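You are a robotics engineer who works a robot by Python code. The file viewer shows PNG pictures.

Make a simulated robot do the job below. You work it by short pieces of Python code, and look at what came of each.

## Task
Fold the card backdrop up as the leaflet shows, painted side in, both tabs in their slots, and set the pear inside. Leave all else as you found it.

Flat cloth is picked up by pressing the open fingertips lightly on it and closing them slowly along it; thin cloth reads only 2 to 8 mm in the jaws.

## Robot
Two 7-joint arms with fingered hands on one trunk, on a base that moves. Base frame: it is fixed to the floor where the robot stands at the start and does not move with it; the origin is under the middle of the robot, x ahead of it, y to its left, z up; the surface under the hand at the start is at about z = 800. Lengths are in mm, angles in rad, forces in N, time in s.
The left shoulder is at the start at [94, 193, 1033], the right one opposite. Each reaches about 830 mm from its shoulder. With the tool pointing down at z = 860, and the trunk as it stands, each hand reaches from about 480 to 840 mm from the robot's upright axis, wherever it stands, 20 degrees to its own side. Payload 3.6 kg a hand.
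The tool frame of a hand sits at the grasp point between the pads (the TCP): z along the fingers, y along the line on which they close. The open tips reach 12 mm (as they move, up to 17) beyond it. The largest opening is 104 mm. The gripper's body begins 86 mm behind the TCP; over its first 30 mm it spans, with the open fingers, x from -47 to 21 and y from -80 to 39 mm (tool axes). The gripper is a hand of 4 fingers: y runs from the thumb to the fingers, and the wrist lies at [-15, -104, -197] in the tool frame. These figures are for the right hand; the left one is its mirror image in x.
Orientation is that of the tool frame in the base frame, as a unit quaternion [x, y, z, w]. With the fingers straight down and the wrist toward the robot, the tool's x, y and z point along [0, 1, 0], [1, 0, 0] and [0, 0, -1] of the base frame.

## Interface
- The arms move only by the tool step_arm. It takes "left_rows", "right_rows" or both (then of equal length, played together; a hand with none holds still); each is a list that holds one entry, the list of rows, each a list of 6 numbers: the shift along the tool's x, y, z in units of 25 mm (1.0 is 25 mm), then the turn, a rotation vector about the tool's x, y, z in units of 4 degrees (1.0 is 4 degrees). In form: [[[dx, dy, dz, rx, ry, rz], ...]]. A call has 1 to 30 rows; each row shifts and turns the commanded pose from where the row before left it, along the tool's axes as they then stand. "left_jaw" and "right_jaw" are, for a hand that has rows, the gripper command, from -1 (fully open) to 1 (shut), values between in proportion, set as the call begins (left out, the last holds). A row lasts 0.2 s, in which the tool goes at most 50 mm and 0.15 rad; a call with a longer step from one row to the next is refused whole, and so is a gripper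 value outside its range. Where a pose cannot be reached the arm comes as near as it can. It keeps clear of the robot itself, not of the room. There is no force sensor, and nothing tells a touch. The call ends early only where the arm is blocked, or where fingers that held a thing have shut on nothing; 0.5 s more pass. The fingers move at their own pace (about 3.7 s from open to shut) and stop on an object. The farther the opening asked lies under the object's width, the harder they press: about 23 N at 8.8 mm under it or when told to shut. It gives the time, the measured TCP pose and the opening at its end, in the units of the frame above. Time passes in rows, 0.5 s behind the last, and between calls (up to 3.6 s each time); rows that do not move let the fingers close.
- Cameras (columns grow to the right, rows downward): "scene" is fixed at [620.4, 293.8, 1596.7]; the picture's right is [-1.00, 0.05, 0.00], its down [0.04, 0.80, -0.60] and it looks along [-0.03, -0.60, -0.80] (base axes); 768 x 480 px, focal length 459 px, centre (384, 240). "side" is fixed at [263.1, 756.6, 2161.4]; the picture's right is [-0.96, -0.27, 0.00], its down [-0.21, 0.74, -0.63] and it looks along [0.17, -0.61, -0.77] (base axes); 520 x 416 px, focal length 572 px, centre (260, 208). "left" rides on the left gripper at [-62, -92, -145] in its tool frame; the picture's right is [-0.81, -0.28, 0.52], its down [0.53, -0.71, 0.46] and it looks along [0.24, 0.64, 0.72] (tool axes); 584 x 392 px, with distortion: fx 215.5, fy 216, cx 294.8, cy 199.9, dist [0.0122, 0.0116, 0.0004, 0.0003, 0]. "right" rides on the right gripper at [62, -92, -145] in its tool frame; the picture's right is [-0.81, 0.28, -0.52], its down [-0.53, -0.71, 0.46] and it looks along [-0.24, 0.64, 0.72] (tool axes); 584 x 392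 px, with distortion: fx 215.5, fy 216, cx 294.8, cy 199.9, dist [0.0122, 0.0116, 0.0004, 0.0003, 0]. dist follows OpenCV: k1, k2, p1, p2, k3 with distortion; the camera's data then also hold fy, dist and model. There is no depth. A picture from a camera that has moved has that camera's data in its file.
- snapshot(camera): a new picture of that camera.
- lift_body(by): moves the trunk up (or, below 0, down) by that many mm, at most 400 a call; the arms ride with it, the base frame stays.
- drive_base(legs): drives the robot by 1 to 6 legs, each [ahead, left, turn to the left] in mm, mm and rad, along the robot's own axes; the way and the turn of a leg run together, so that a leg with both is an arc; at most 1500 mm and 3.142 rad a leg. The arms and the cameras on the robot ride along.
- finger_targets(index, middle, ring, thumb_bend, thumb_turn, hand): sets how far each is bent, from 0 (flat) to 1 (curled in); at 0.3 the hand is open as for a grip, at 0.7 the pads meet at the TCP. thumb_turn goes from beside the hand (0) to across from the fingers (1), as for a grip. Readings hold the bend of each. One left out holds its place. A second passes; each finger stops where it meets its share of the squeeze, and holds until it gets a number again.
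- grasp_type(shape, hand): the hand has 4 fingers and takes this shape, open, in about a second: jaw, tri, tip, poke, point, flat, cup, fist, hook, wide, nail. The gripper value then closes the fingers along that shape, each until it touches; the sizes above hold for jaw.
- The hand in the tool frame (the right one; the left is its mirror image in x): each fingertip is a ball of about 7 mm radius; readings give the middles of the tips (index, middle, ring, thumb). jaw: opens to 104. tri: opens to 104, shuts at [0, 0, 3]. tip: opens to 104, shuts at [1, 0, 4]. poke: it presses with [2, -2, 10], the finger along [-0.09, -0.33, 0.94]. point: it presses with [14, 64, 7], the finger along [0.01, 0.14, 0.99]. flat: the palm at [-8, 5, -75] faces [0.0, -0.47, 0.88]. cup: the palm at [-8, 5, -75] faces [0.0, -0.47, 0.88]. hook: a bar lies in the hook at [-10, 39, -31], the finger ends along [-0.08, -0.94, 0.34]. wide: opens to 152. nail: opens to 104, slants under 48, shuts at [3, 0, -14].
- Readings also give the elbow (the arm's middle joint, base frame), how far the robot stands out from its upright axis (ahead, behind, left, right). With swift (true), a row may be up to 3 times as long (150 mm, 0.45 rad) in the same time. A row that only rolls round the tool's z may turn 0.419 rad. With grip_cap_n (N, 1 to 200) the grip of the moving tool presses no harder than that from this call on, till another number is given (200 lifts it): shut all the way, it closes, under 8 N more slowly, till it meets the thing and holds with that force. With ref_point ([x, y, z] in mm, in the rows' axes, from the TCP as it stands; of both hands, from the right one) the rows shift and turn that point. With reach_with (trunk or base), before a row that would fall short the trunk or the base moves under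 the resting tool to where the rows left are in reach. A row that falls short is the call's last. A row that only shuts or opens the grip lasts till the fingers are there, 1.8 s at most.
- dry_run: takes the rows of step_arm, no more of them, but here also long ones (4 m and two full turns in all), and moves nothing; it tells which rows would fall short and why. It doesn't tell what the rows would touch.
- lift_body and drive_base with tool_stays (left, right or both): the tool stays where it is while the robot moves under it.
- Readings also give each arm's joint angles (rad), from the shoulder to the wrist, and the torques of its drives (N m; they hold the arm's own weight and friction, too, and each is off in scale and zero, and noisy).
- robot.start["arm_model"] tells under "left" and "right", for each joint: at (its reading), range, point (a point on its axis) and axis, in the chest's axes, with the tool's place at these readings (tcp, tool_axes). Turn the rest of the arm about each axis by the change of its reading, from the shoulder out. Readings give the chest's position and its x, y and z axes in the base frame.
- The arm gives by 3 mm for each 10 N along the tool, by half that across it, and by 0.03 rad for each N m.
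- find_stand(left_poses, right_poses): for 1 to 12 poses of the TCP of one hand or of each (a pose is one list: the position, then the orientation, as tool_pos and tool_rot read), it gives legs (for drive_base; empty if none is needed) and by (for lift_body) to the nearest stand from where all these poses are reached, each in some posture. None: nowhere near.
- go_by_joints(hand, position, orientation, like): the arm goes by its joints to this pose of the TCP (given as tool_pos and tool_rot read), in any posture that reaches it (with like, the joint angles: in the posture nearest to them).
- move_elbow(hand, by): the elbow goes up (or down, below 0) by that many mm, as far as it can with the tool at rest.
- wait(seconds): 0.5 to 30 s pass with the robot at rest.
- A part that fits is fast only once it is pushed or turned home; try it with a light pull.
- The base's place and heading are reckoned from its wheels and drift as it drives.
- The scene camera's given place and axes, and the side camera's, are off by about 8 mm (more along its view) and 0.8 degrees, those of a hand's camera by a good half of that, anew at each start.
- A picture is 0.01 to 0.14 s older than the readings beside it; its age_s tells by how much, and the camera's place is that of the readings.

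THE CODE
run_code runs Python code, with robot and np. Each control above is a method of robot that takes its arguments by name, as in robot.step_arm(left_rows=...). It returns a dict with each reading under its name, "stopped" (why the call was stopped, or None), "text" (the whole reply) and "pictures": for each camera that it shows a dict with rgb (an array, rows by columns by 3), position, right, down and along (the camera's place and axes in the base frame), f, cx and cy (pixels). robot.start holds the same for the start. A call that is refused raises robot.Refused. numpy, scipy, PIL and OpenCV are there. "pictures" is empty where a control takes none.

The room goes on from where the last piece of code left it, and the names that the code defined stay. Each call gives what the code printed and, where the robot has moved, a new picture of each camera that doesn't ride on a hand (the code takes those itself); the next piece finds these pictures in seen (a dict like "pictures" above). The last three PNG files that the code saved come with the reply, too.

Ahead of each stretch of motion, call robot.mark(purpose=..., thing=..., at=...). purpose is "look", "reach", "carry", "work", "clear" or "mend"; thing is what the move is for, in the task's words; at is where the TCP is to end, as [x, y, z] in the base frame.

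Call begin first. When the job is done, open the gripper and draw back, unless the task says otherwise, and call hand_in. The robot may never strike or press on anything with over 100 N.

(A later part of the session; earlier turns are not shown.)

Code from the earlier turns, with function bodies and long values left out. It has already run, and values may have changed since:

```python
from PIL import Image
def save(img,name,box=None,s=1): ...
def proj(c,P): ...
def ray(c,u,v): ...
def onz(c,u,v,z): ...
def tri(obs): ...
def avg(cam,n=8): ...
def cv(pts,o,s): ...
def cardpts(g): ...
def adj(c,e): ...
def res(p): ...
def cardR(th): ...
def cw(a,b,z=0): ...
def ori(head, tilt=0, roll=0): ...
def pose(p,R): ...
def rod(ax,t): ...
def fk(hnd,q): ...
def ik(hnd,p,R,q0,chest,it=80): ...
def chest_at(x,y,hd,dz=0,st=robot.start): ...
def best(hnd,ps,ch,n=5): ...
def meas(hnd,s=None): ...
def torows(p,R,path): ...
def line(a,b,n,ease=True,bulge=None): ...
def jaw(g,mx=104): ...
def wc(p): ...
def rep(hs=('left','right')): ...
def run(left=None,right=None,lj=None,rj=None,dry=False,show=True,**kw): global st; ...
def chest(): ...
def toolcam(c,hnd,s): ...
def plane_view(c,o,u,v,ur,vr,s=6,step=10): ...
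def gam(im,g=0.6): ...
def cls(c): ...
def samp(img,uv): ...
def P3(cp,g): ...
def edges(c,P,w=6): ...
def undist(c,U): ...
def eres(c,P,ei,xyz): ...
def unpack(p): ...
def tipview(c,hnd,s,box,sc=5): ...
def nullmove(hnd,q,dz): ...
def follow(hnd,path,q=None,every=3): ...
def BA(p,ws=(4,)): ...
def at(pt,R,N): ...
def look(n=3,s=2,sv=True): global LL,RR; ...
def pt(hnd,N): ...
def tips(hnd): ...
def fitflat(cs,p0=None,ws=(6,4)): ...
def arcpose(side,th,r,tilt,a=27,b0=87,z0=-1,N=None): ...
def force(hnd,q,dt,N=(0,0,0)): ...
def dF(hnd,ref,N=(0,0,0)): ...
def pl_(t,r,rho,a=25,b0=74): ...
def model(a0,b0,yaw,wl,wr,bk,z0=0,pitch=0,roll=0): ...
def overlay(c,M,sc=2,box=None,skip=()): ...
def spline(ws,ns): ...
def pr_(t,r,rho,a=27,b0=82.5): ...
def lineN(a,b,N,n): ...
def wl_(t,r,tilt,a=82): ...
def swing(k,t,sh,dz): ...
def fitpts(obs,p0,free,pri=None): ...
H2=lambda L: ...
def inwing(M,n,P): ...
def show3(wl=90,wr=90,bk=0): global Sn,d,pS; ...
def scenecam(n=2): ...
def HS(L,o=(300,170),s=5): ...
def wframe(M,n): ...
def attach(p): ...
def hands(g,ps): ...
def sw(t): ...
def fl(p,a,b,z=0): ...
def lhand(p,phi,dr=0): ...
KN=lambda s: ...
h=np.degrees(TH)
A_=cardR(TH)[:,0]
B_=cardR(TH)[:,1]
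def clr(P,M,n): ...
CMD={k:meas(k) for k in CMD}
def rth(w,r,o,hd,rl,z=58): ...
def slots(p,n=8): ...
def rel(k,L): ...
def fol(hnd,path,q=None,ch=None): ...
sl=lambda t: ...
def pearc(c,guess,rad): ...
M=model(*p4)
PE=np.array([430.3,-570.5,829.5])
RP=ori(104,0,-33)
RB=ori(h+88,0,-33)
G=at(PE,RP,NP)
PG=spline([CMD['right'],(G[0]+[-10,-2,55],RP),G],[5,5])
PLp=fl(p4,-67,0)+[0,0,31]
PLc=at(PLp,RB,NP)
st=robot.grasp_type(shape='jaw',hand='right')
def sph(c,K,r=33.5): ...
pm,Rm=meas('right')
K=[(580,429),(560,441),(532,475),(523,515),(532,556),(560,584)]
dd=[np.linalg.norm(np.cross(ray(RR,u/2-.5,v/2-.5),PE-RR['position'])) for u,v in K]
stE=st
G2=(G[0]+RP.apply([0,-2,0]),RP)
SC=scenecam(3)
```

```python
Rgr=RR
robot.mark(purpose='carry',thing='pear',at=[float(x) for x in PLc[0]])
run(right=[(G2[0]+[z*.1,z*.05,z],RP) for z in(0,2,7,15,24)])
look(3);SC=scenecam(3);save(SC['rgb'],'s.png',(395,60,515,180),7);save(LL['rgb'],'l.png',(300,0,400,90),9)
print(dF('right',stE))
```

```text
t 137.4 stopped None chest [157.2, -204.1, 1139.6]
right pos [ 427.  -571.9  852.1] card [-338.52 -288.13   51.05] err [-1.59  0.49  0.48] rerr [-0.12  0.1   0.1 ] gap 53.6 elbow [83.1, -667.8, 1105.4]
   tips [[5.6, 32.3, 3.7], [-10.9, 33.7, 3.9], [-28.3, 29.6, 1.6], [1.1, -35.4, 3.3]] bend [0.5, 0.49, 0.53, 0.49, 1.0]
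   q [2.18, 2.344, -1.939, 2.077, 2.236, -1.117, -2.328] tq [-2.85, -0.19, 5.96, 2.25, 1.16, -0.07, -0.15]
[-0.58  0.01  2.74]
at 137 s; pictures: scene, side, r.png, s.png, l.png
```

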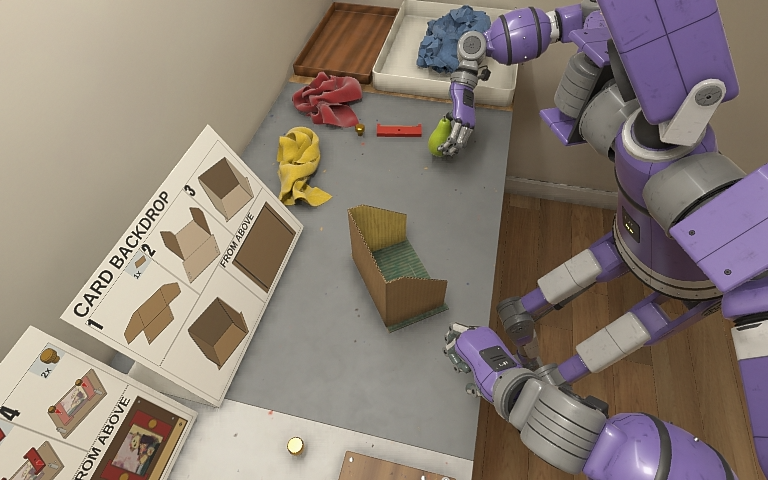

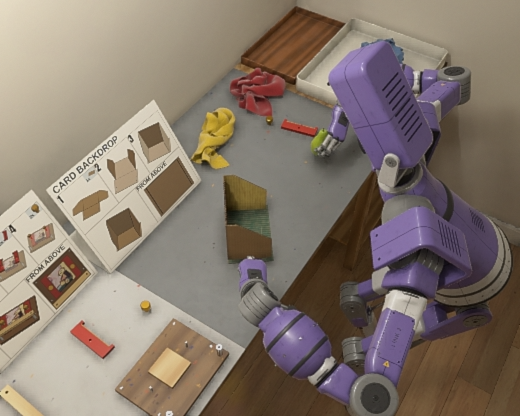

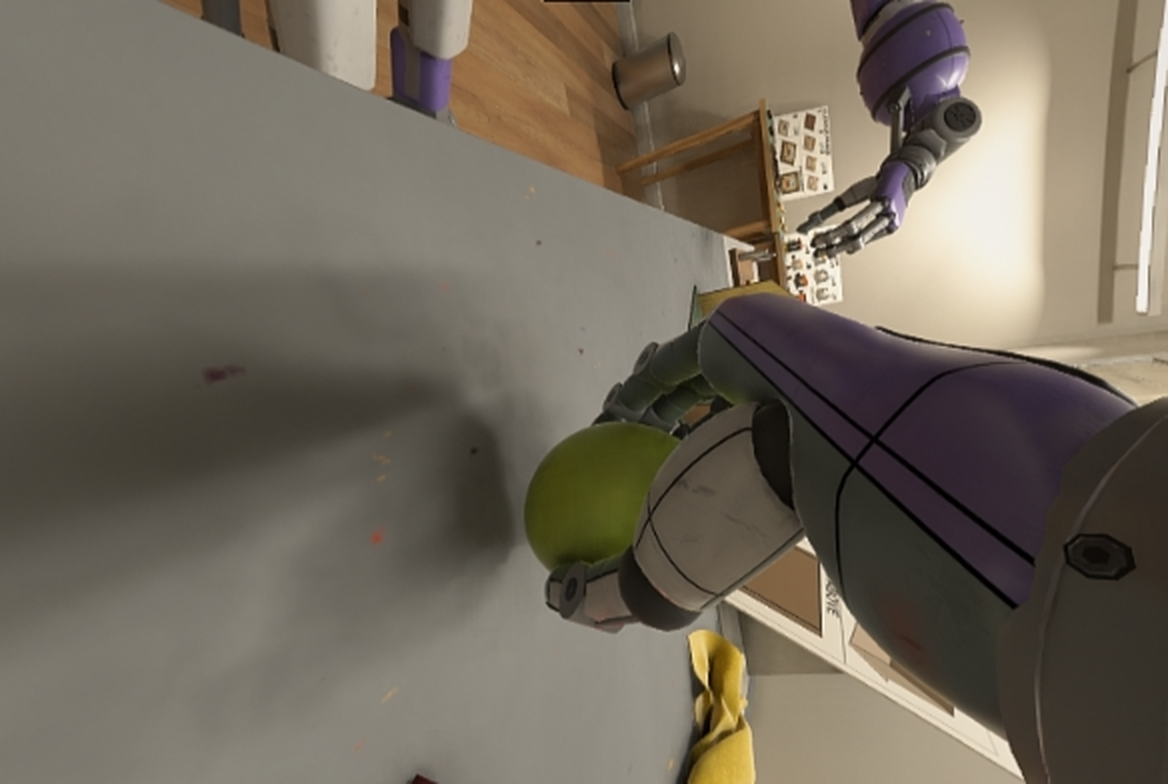

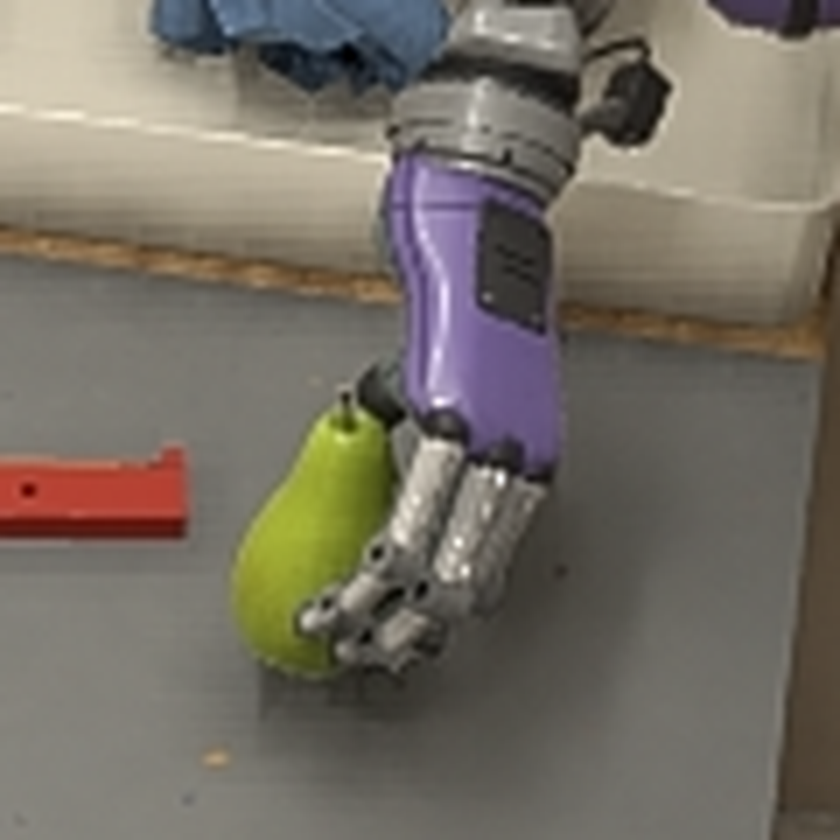

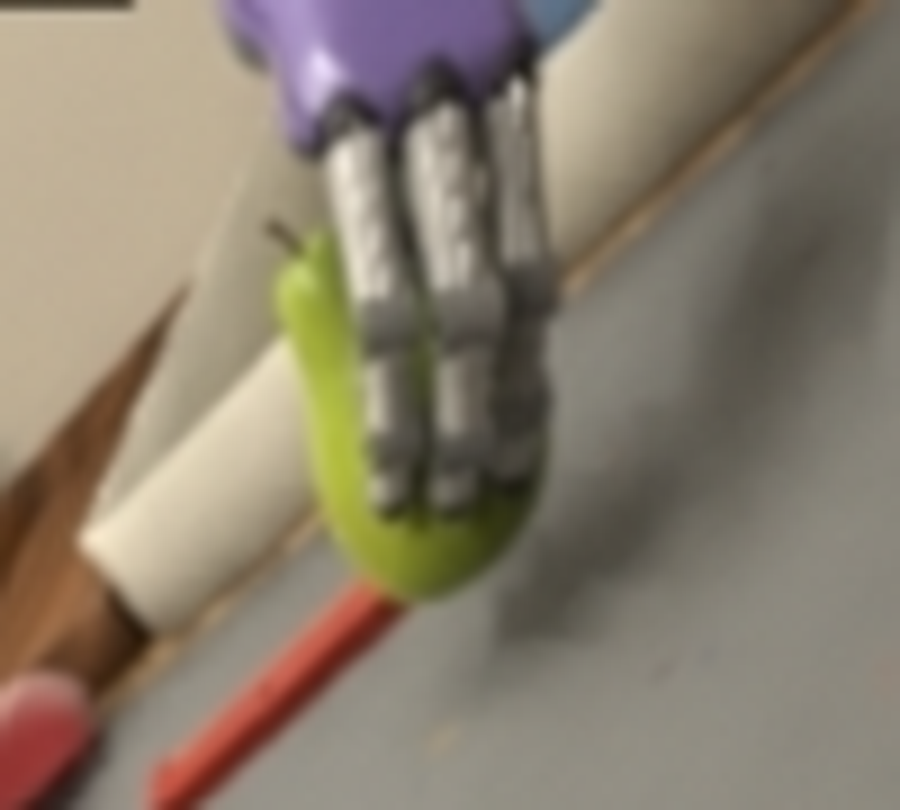

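```python
t1,e=tri([(SC,395+346/7-.5,60+394/7-.5),(LL,300+269/9-.5,222/9-.5)]);t0,e0=tri([(SC,395+361/7-.5,60+457/7-.5),(LL,300+337/9-.5,278/9-.5)])
print(t0,t1,t1-t0-(meas('right')[0]-pm))
stH=st;Rhold=RR
NP=np.array([-5,-2,1.5]);PLc=at(PLp,RB,NP);PLc[0][2]=G2[0][2]+2.5
UP=(PLc[0]+[0,0,12],RB)
PC=spline([CMD['right'],(G[0]+[15,15,75],RP),(np.array([530.,-440,985]),RP),(cw(-88,-100,200),RB),(cw(-76,-10,150),RB),UP],[3,7,5,5,8])
print([round(clr(p+R.apply(NP),M,'R')-34) for p,R in PC])
hand=[(0,-45,3),(0,-52,-30),(-47,-50,-100),(-47,-80,-116),(21,-80,-116),(-10,-62,-65),(62,-92,-145),(-28,50,-40),(6,50,-40)]
print([round(min(clr(p+R.apply(t),M,n) for t in hand for n in 'LR')) for p,R in PC])
d=robot.dry_run(right_rows=[torows(*CMD['right'],PC)])['text'];print(d)
if 'every row is in reach' in d and min(clr(p+R.apply(NP),M,'R')-34 for p,R in PC)>20:
    run(right=PC)
    look(3);SC=scenecam(3);save(SC['rgb'],'s.png',(330,150,490,345),5)
```

```text
[ 428.01 -569.17  910.99] [ 434.43 -574.71  933.49] [ 4.22 -4.34 -2.7 ]
[246, 238, 230, 219, 206, 190, 174, 157, 141, 125, 106, 83, 60, 39, 27, 22, 26, 36, 46, 51, 51, 52, 53, 54, 54, 55, 55, 55]
[244, 239, 234, 227, 217, 206, 194, 183, 172, 159, 144, 129, 116, 98, 78, 61, 45, 39, 41, 43, 42, 43, 38, 38, 33, 30, 30, 30]
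every row is in reach
right fingertips at the last pose, as now bent (base frame): [[549.0, -178.0, 835.0], [562.0, -172.0, 845.0], [575.0, -172.0, 856.0], [576.0, -241.0, 839.0]]
t 143.4 stopped None chest [157.4, -202.6, 1136.6]
right pos [ 562.5 -206.3  841.2] card [-73.93  -1.75  40.15] err [-0.87  2.08 -0.92] rerr [ 0.08 -0.06  0.06] gap 53.3 elbow [432.0, -608.5, 1074.8]
   tips [[5.6, 31.9, 4.0], [-10.9, 33.7, 3.9], [-27.7, 28.0, 0.3], [-0.2, -35.4, 3.1]] bend [0.51, 0.49, 0.54, 0.49, 1.0]
   q [1.78, 1.117, -1.602, 2.234, 1.136, -0.571, -0.674] tq [10.09, 2.75, 6.11, 2.67, 0.12, 1.07, -0.17]
at 143 s; pictures: scene, side, l.png, r.png, s.png
```

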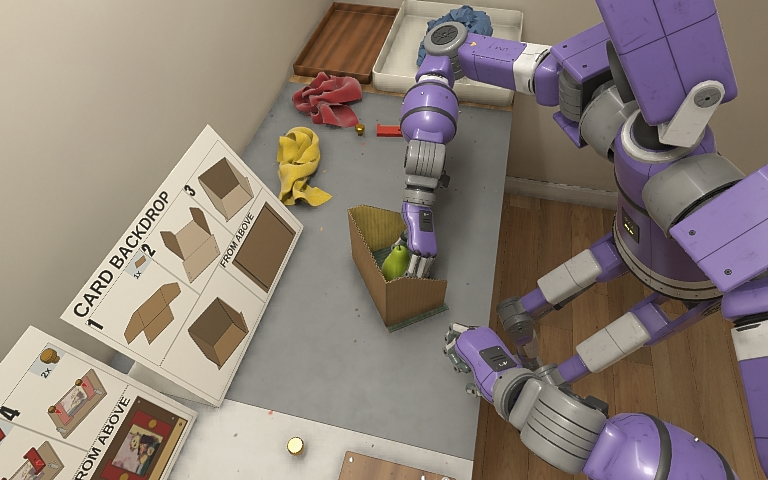

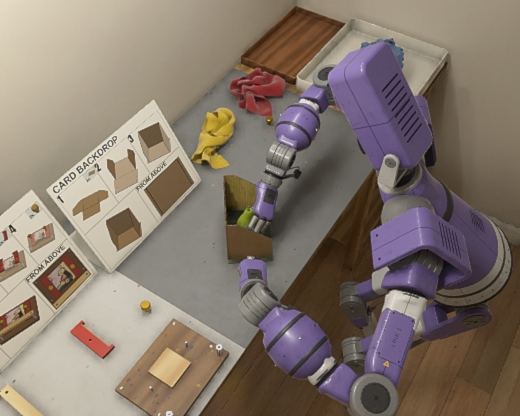

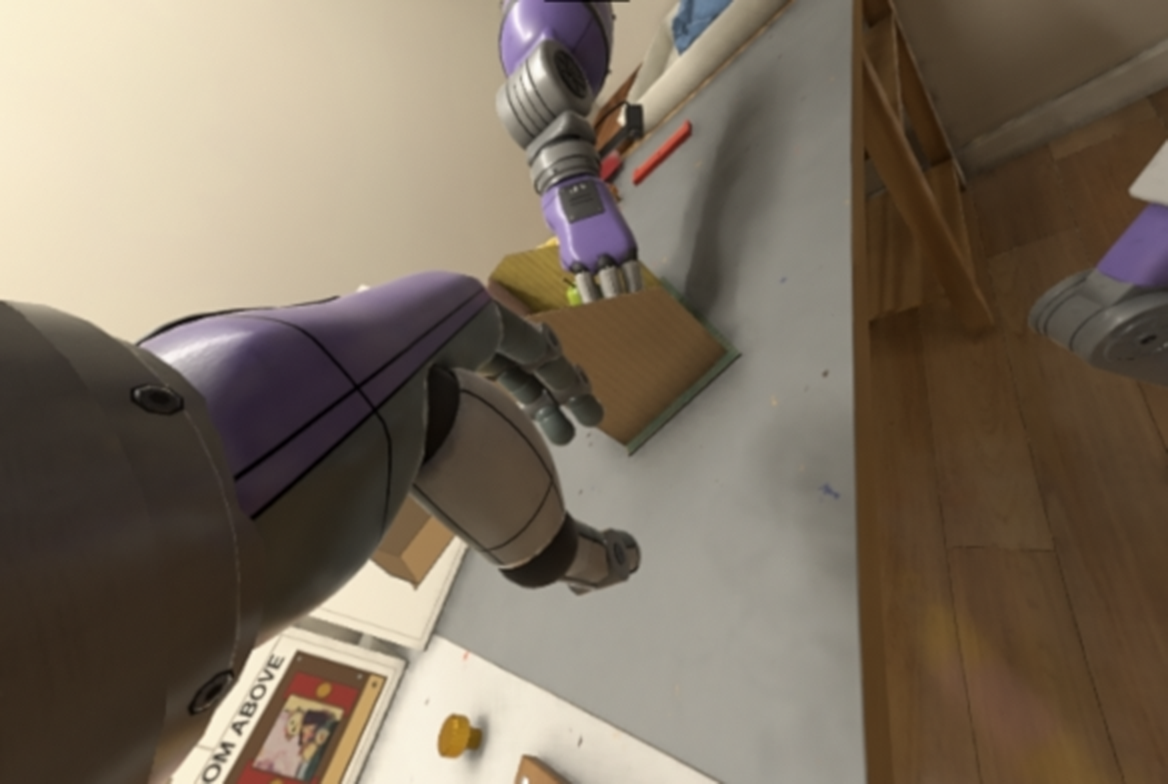

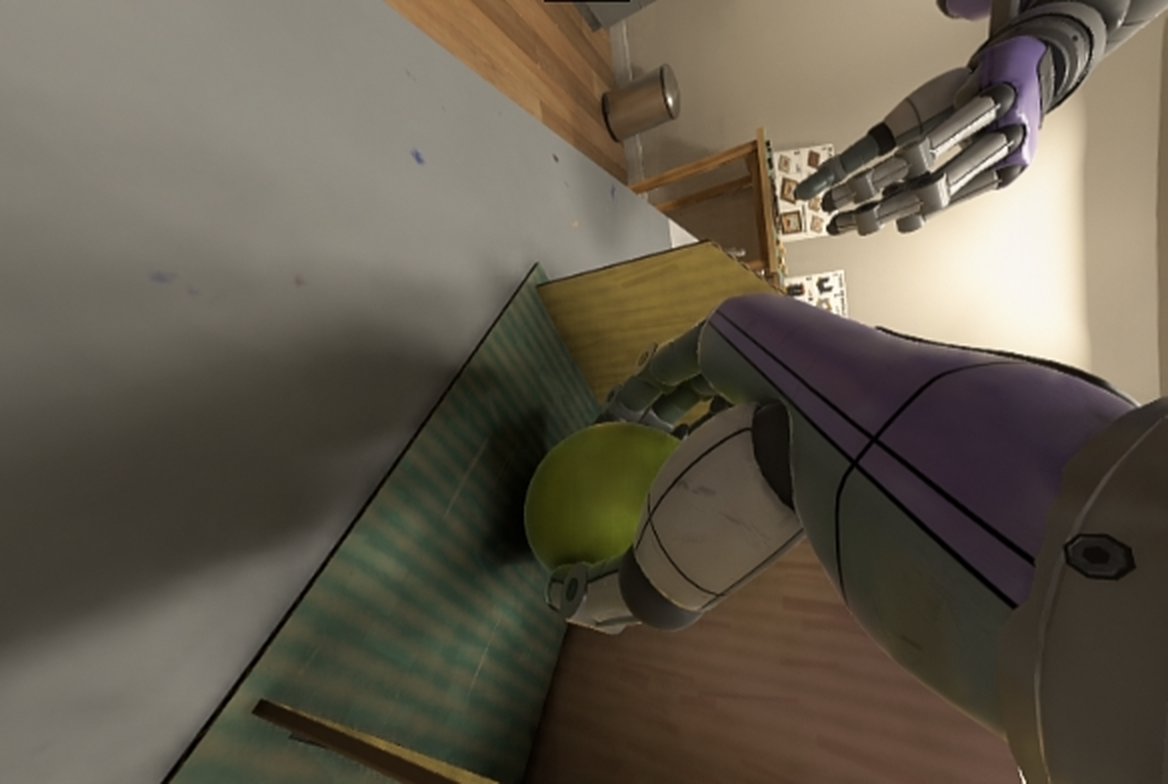

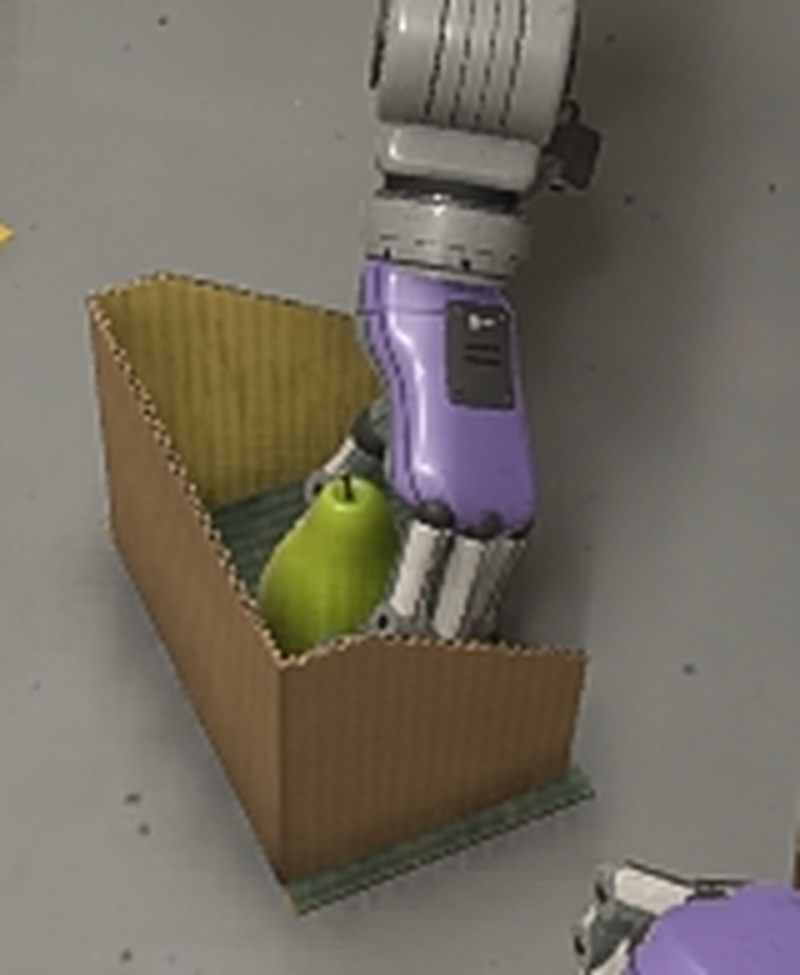

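```python
stU=st
pc=CMD['right'][0]+RB.apply(NP);RB2=ori(h+88,0,-35.3)
DN=at(pc+[0,0,-12.5]+2*A_-1*B_,RB2,NP)
run(right=line(CMD['right'],DN,4))
print(dF('right',stU))
look(4);SC=scenecam(3);save(SC['rgb'],'s.png',(330,150,490,345),5)
bx=(220,185,350,325)
save(np.hstack([gam(c['rgb'],.55)[bx[1]:bx[3],bx[0]:bx[2]] for c in(Rgr,RR)]),'l.png',s=5.5)
```

```text
t 144.5 stopped None chest [157.2, -202.7, 1136.7]
right pos [ 564.8 -205.9  831.8] card [-71.66  -2.25  30.75] err [-0.86  2.62  2.38] rerr [0.32 0.22 0.15] gap 53.3 elbow [430.1, -615.1, 1064.2]
   tips [[5.6, 31.9, 4.0], [-10.9, 33.7, 3.9], [-26.3, 29.6, -0.2], [-0.8, -35.8, 2.5]] bend [0.51, 0.49, 0.54, 0.49, 1.0]
   q [1.73, 1.122, -1.604, 2.229, 1.042, -0.522, -0.653] tq [8.97, 3.21, 5.59, 2.99, -0.02, 0.59, -0.11]
[-1.66 -1.7  -0.36]
at 145 s; pictures: scene, side, r.png, s.png, l.png
```

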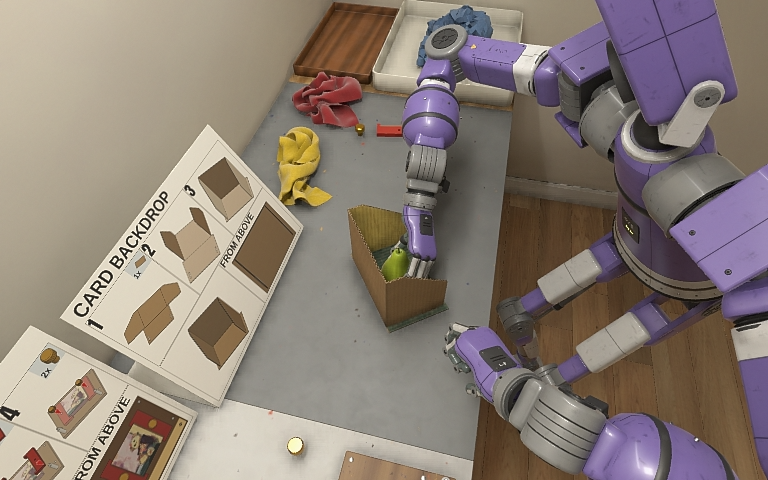

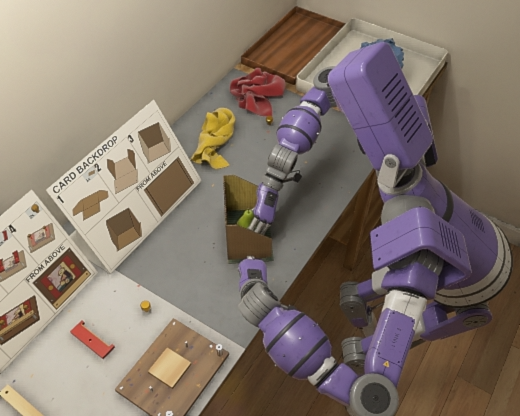

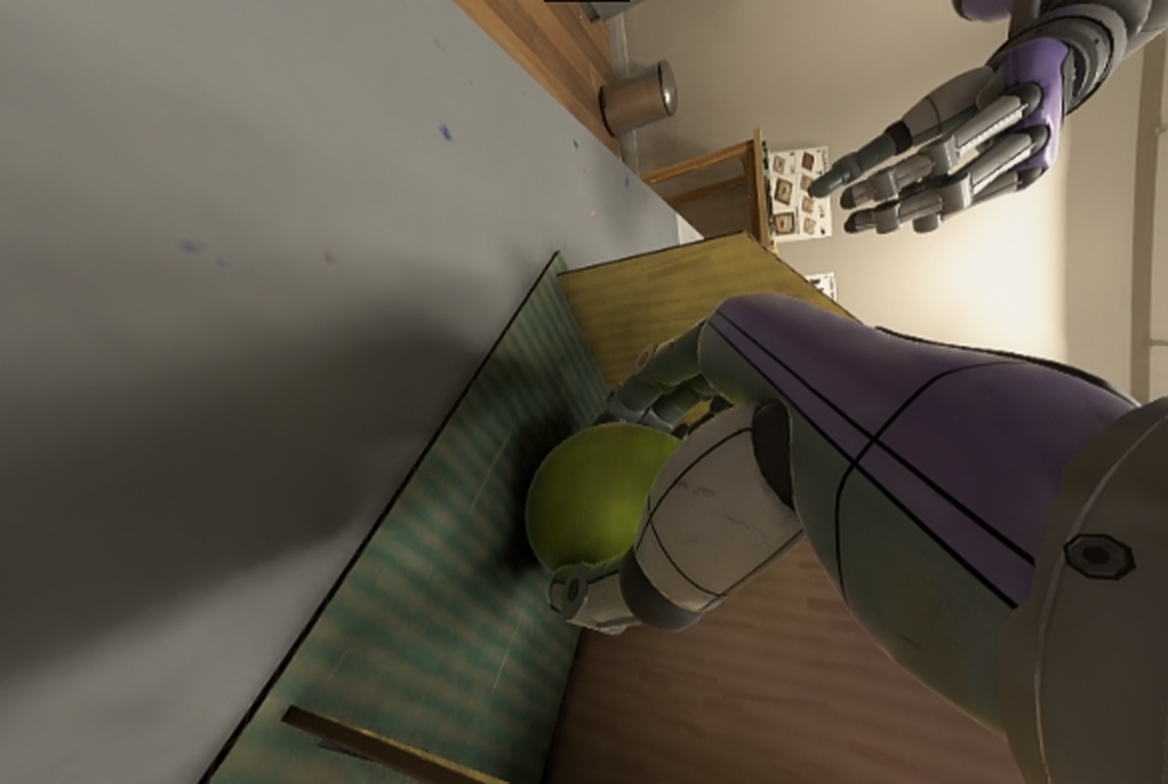

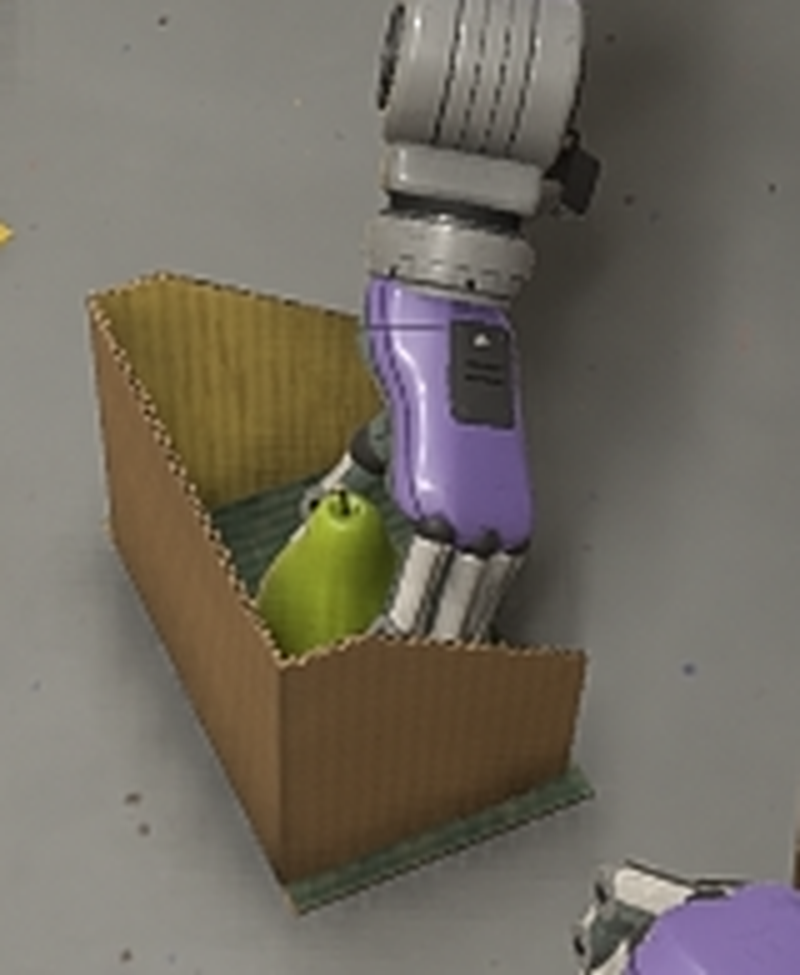

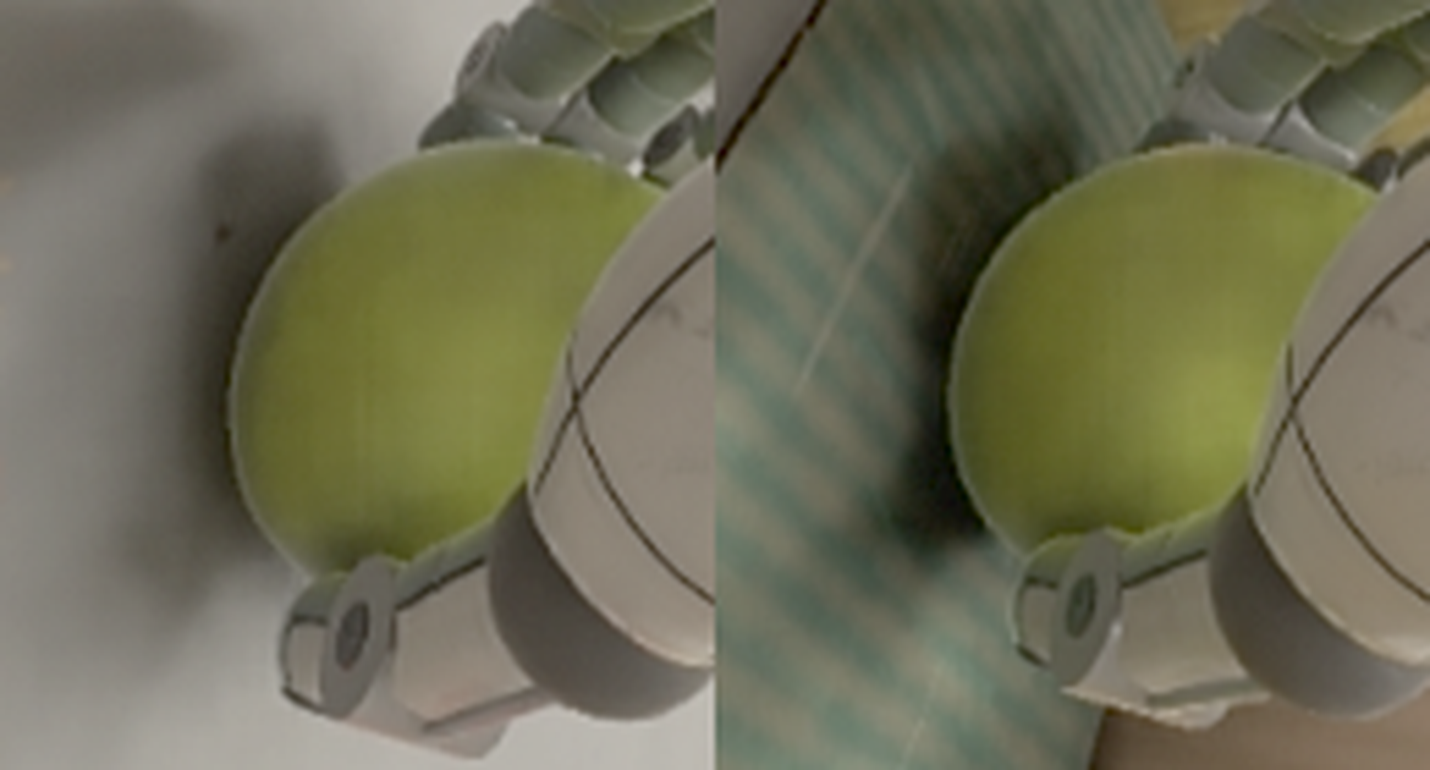

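```python
END=(np.array([535.,-455,985]),ori(h+80,0,-20))
robot.mark(purpose='clear',thing='pear',at=[float(x) for x in END[0]])
run(right=rel('right',[(0,0,0),(0,0,0.5),(0,-0.5,1),(0,-1,1.5),(0,-1.5,2),(0,-1.5,2)]),rj=jaw(94))
look(4);SC=scenecam(3);save(SC['rgb'],'s.png',(330,150,490,345),5);save(LL['rgb'],'l.png',(240,80,380,230),6)
```

```text
t 146.9 stopped None chest [157.3, -202.7, 1136.6]
right pos [ 566.2 -208.4  830.6] card [-71.31  -5.1   29.55] err [-0.03  1.51 -0.82] rerr [0.18 0.19 0.22] gap 94.5 elbow [427.0, -612.1, 1065.3]
   tips [[5.9, 54.5, 4.4], [-11.1, 53.9, 3.7], [-27.2, 53.7, -0.3], [-0.8, -54.5, 3.2]] bend [0.34, 0.34, 0.34, 0.33, 0.98]
   q [1.733, 1.122, -1.606, 2.225, 1.052, -0.522, -0.663] tq [9.31, 2.58, 5.74, 2.98, 0.06, 0.74, -0.09]
at 147 s; pictures: scene, side, r.png, s.png, l.png
```

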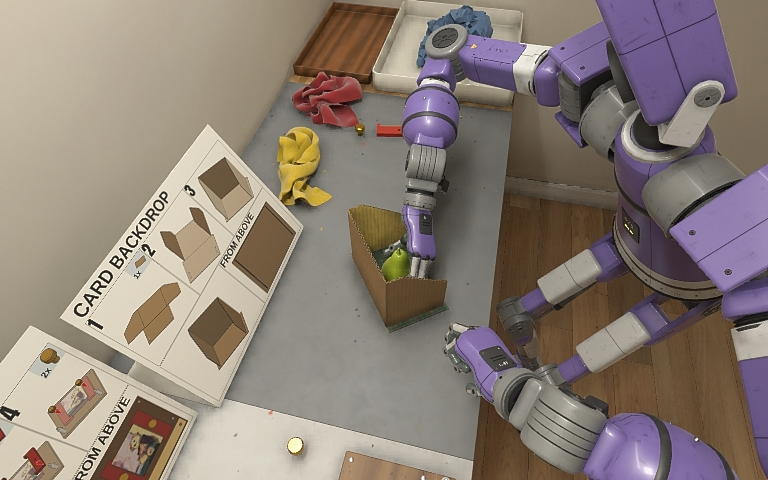

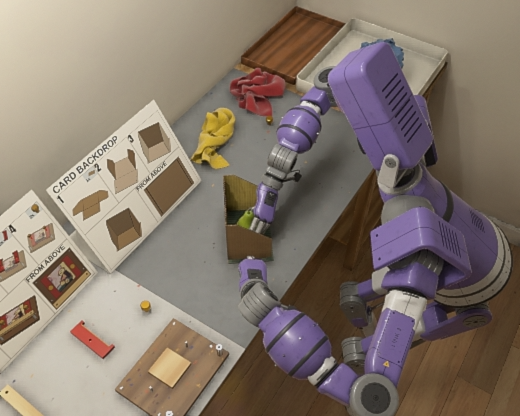

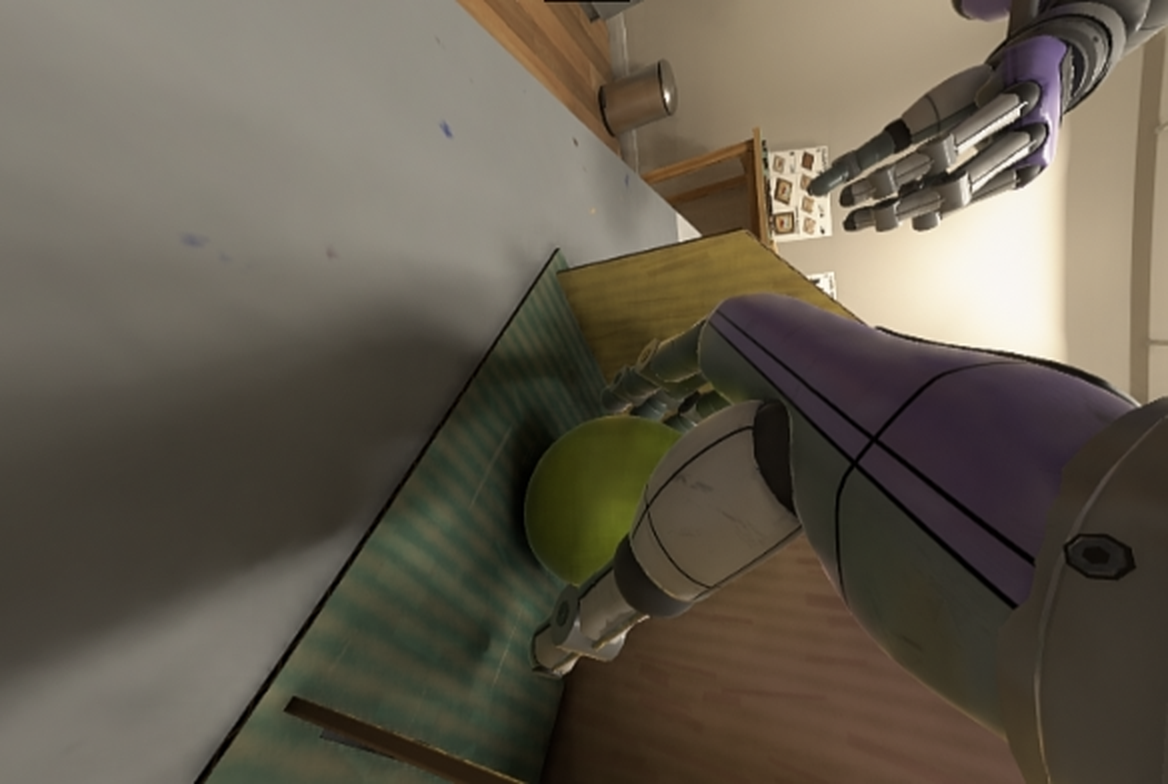

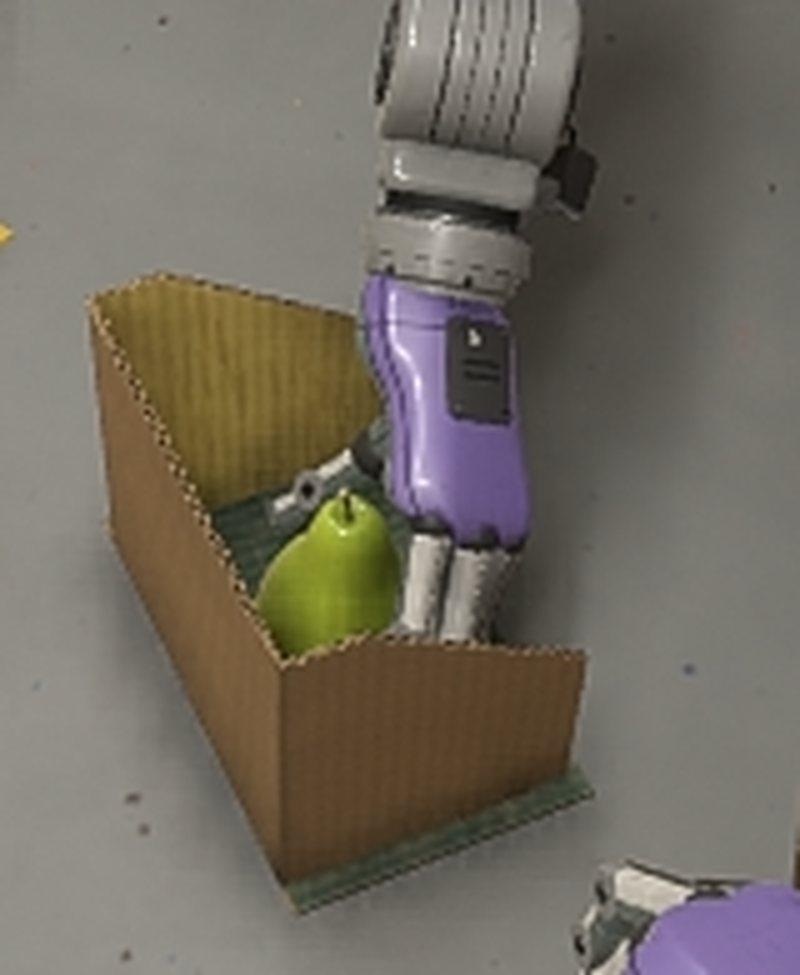

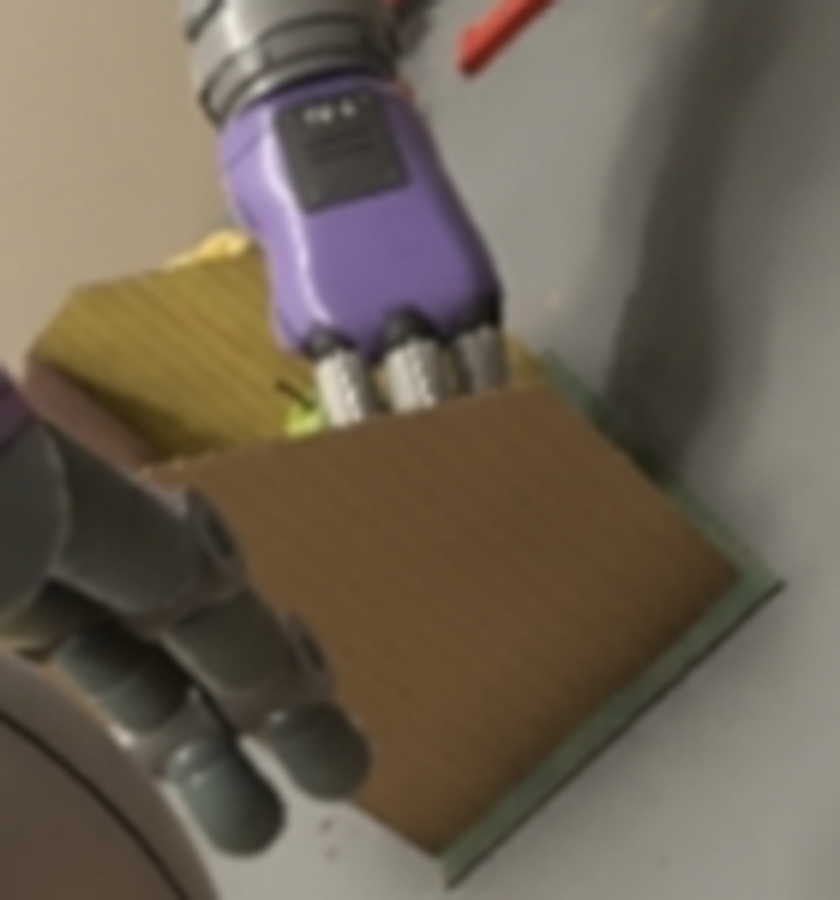

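```python
Rm_=ori(h+88,0,-27)
PW=spline([CMD['right'],(cw(-82,-6,90),ori(h+88,0,-33)),(cw(-92,-12,160),Rm_),(cw(-108,-90,195),ori(h+86,0,-23)),END],[4,3,4,7])
hand=[(0,-55,3),(0,-58,-30),(-47,-50,-100),(-47,-80,-116),(21,-80,-116),(-10,-62,-65),(62,-92,-145),(-28,58,-40),(6,58,-40)]+[tuple(t) for t in st['right_fingertips']]
c1=[round(min(clr(p+R.apply(t),M,n) for t in hand for n in 'LR')) for p,R in PW];print(c1)
ax=[(cw(-66,-5,z),r) for z,r in((31,34),(55,26),(80,15),(110,3))]
c2=[round(min(np.linalg.norm(p+R.apply(t)-q)-r for t in hand for q,r in ax)) for p,R in PW];print(c2)
follow('right',PW)
d=robot.dry_run(right_rows=[torows(*CMD['right'],PW)])['text'];print(d)
if 'every row is in reach' in d and min(c1)>20 and min(c2)>15:
    run(right=PW)
    look(6);SC=scenecam(6);save(SC['rgb'],'s.png',(330,180,470,345),6);save(LL['rgb'],'l.png',(230,100,390,240),6)
```

```text
[28, 28, 31, 32, 34, 35, 42, 46, 54, 69, 85, 76, 75, 83, 97, 111, 122, 127]
[19, 22, 30, 37, 48, 57, 67, 70, 73, 81, 91, 104, 122, 144, 167, 187, 201, 207]
right 2 [ 1.83  1.16 -1.57  2.3   1.19 -0.61 -0.67] 0.0 0.22 elbow [ 424. -619. 1085.] wrist [ 505. -344. 1044.]
right 5 [ 2.02  1.18 -1.48  2.32  1.53 -0.8  -0.72] 0.0 0.19 elbow [ 425. -622. 1115.] wrist [ 510. -345. 1121.]
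right 8 [ 2.11  1.25 -1.4   2.25  1.82 -0.95 -0.86] 0.0 0.26 elbow [ 408. -636. 1131.] wrist [ 528. -376. 1171.]
right 11 [ 2.12  1.43 -1.37  2.19  2.   -1.06 -1.06] 0.0 0.32 elbow [ 359. -666. 1132.] wrist [ 536. -443. 1184.]
right 14 [ 2.1   1.68 -1.37  2.16  2.14 -1.15 -1.28] 0.0 0.35 elbow [ 287. -692. 1132.] wrist [ 518. -525. 1179.]
right 17 [ 2.1   1.8  -1.39  2.13  2.19 -1.21 -1.4 ] 0.0 0.39 elbow [ 250. -698. 1132.] wrist [ 505. -569. 1175.]
every row is in reach
right fingertips at the last pose, as now bent (base frame): [[519.0, -402.0, 979.0], [535.0, -399.0, 985.0], [548.0, -396.0, 994.0], [548.0, -507.0, 982.0]]
t 151.0 stopped None chest [157.3, -202.7, 1137.1]
right pos [ 534.7 -453.8  985.5] card [-193.95 -219.98  184.45] err [-0.3  1.2  0.5] rerr [ 0.    0.32 -0.04] gap 94.5 elbow [250.9, -696.3, 1134.1]
   tips [[5.9, 54.5, 4.4], [-11.1, 53.9, 3.7], [-27.2, 53.7, -0.3], [-0.8, -54.5, 3.2]] bend [0.34, 0.34, 0.34, 0.33, 0.98]
   q [2.101, 1.796, -1.393, 2.128, 2.187, -1.208, -1.391] tq [3.73, -0.02, 6.06, -0.04, 0.67, 0.28, -0.08]
at 151 s; pictures: scene, side, r.png, s.png, l.png
```

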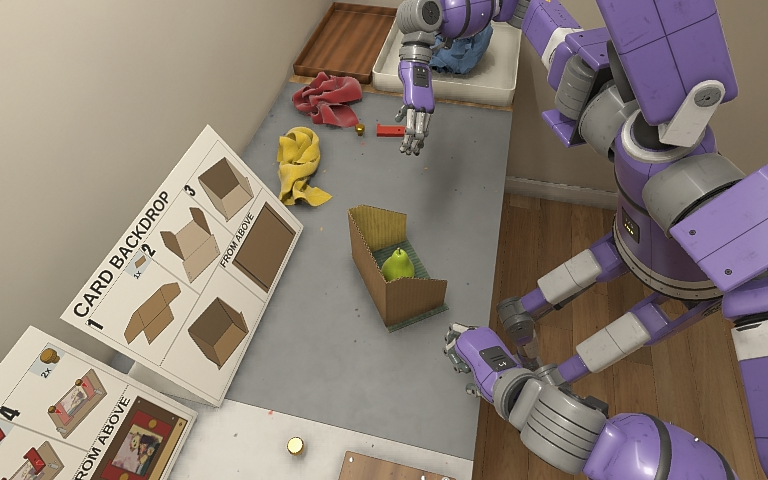

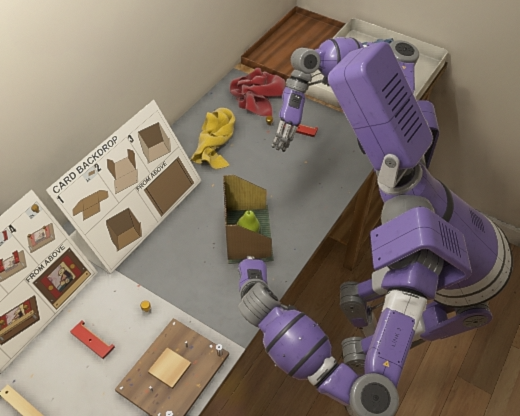

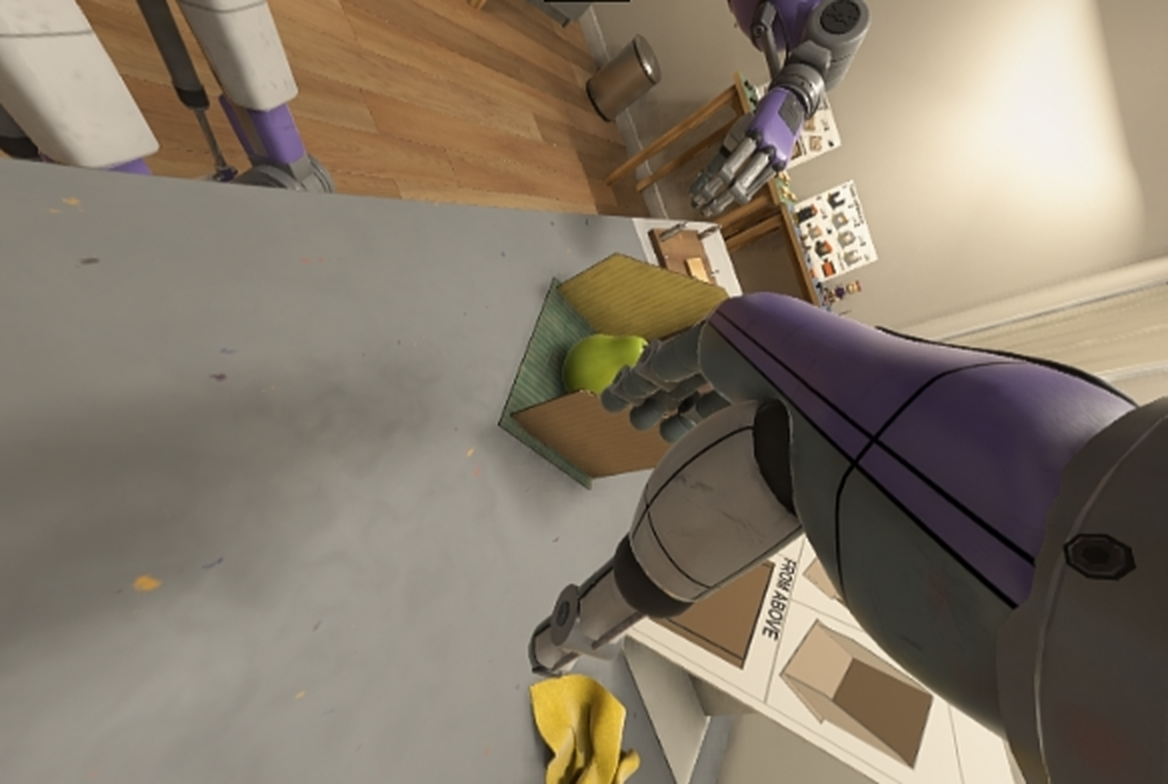

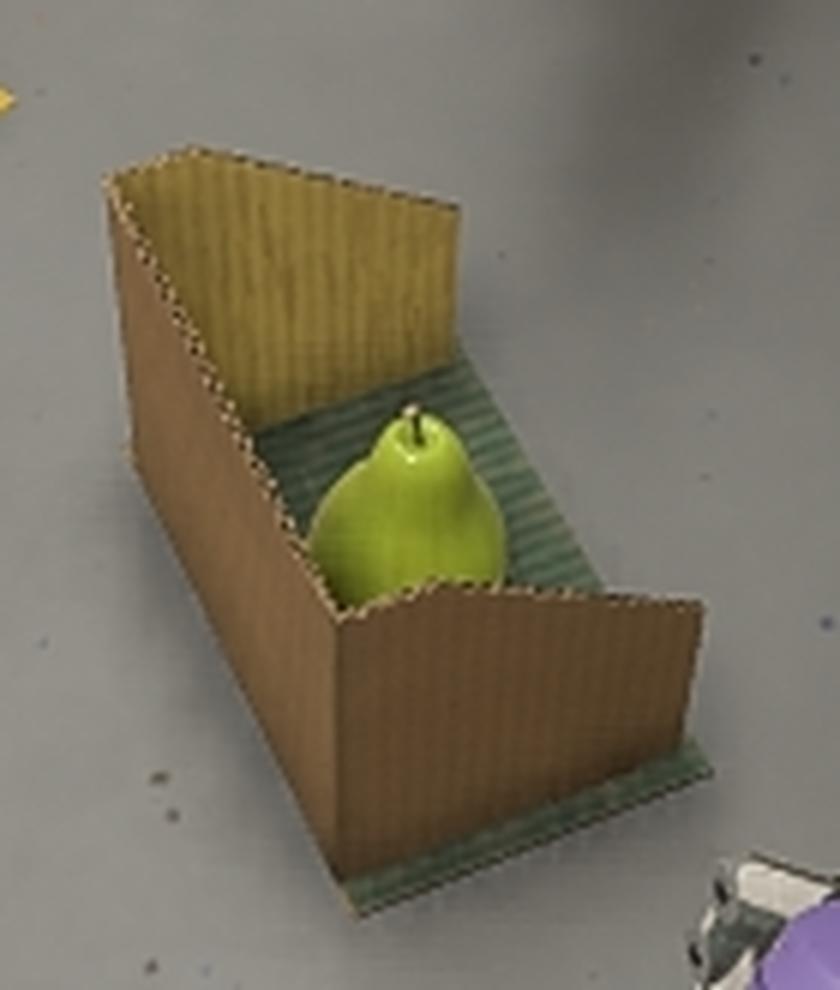

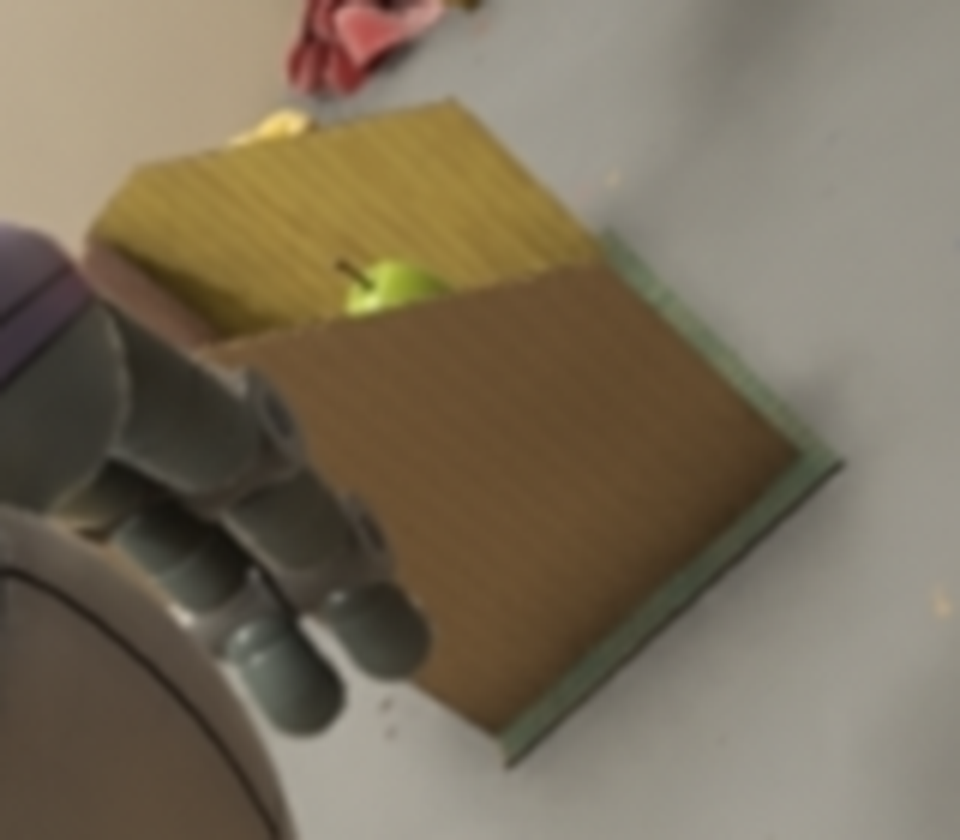

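```python
t,e=tri([(SC,330+413/6-.5,180+408/6-.5),(LL,230+338/6-.5,100+263/6-.5)]);print('stem',wc(t),e)
a=np.array(Image.fromarray(gam(RR['rgb'],.8)).crop((240,118,370,252)).resize((715,737),Image.LANCZOS))
save(np.hstack([a,overlay(RR,M,5.5,(240,118,370,252))]),'a.png')
s0=robot.start['pictures']
save(np.vstack([s0['scene']['rgb'],SC['rgb']]),'b.png',s=1.4)
save(np.hstack([s0['side']['rgb'],seen['side']['rgb']]),'c.png',s=1.4)
```

```text
stem [-69.67  -8.21 109.88] [array([-0.3,  0.3]), array([ 0.1, -0.4])]
at 151 s; pictures: a.png, b.png, c.png
```

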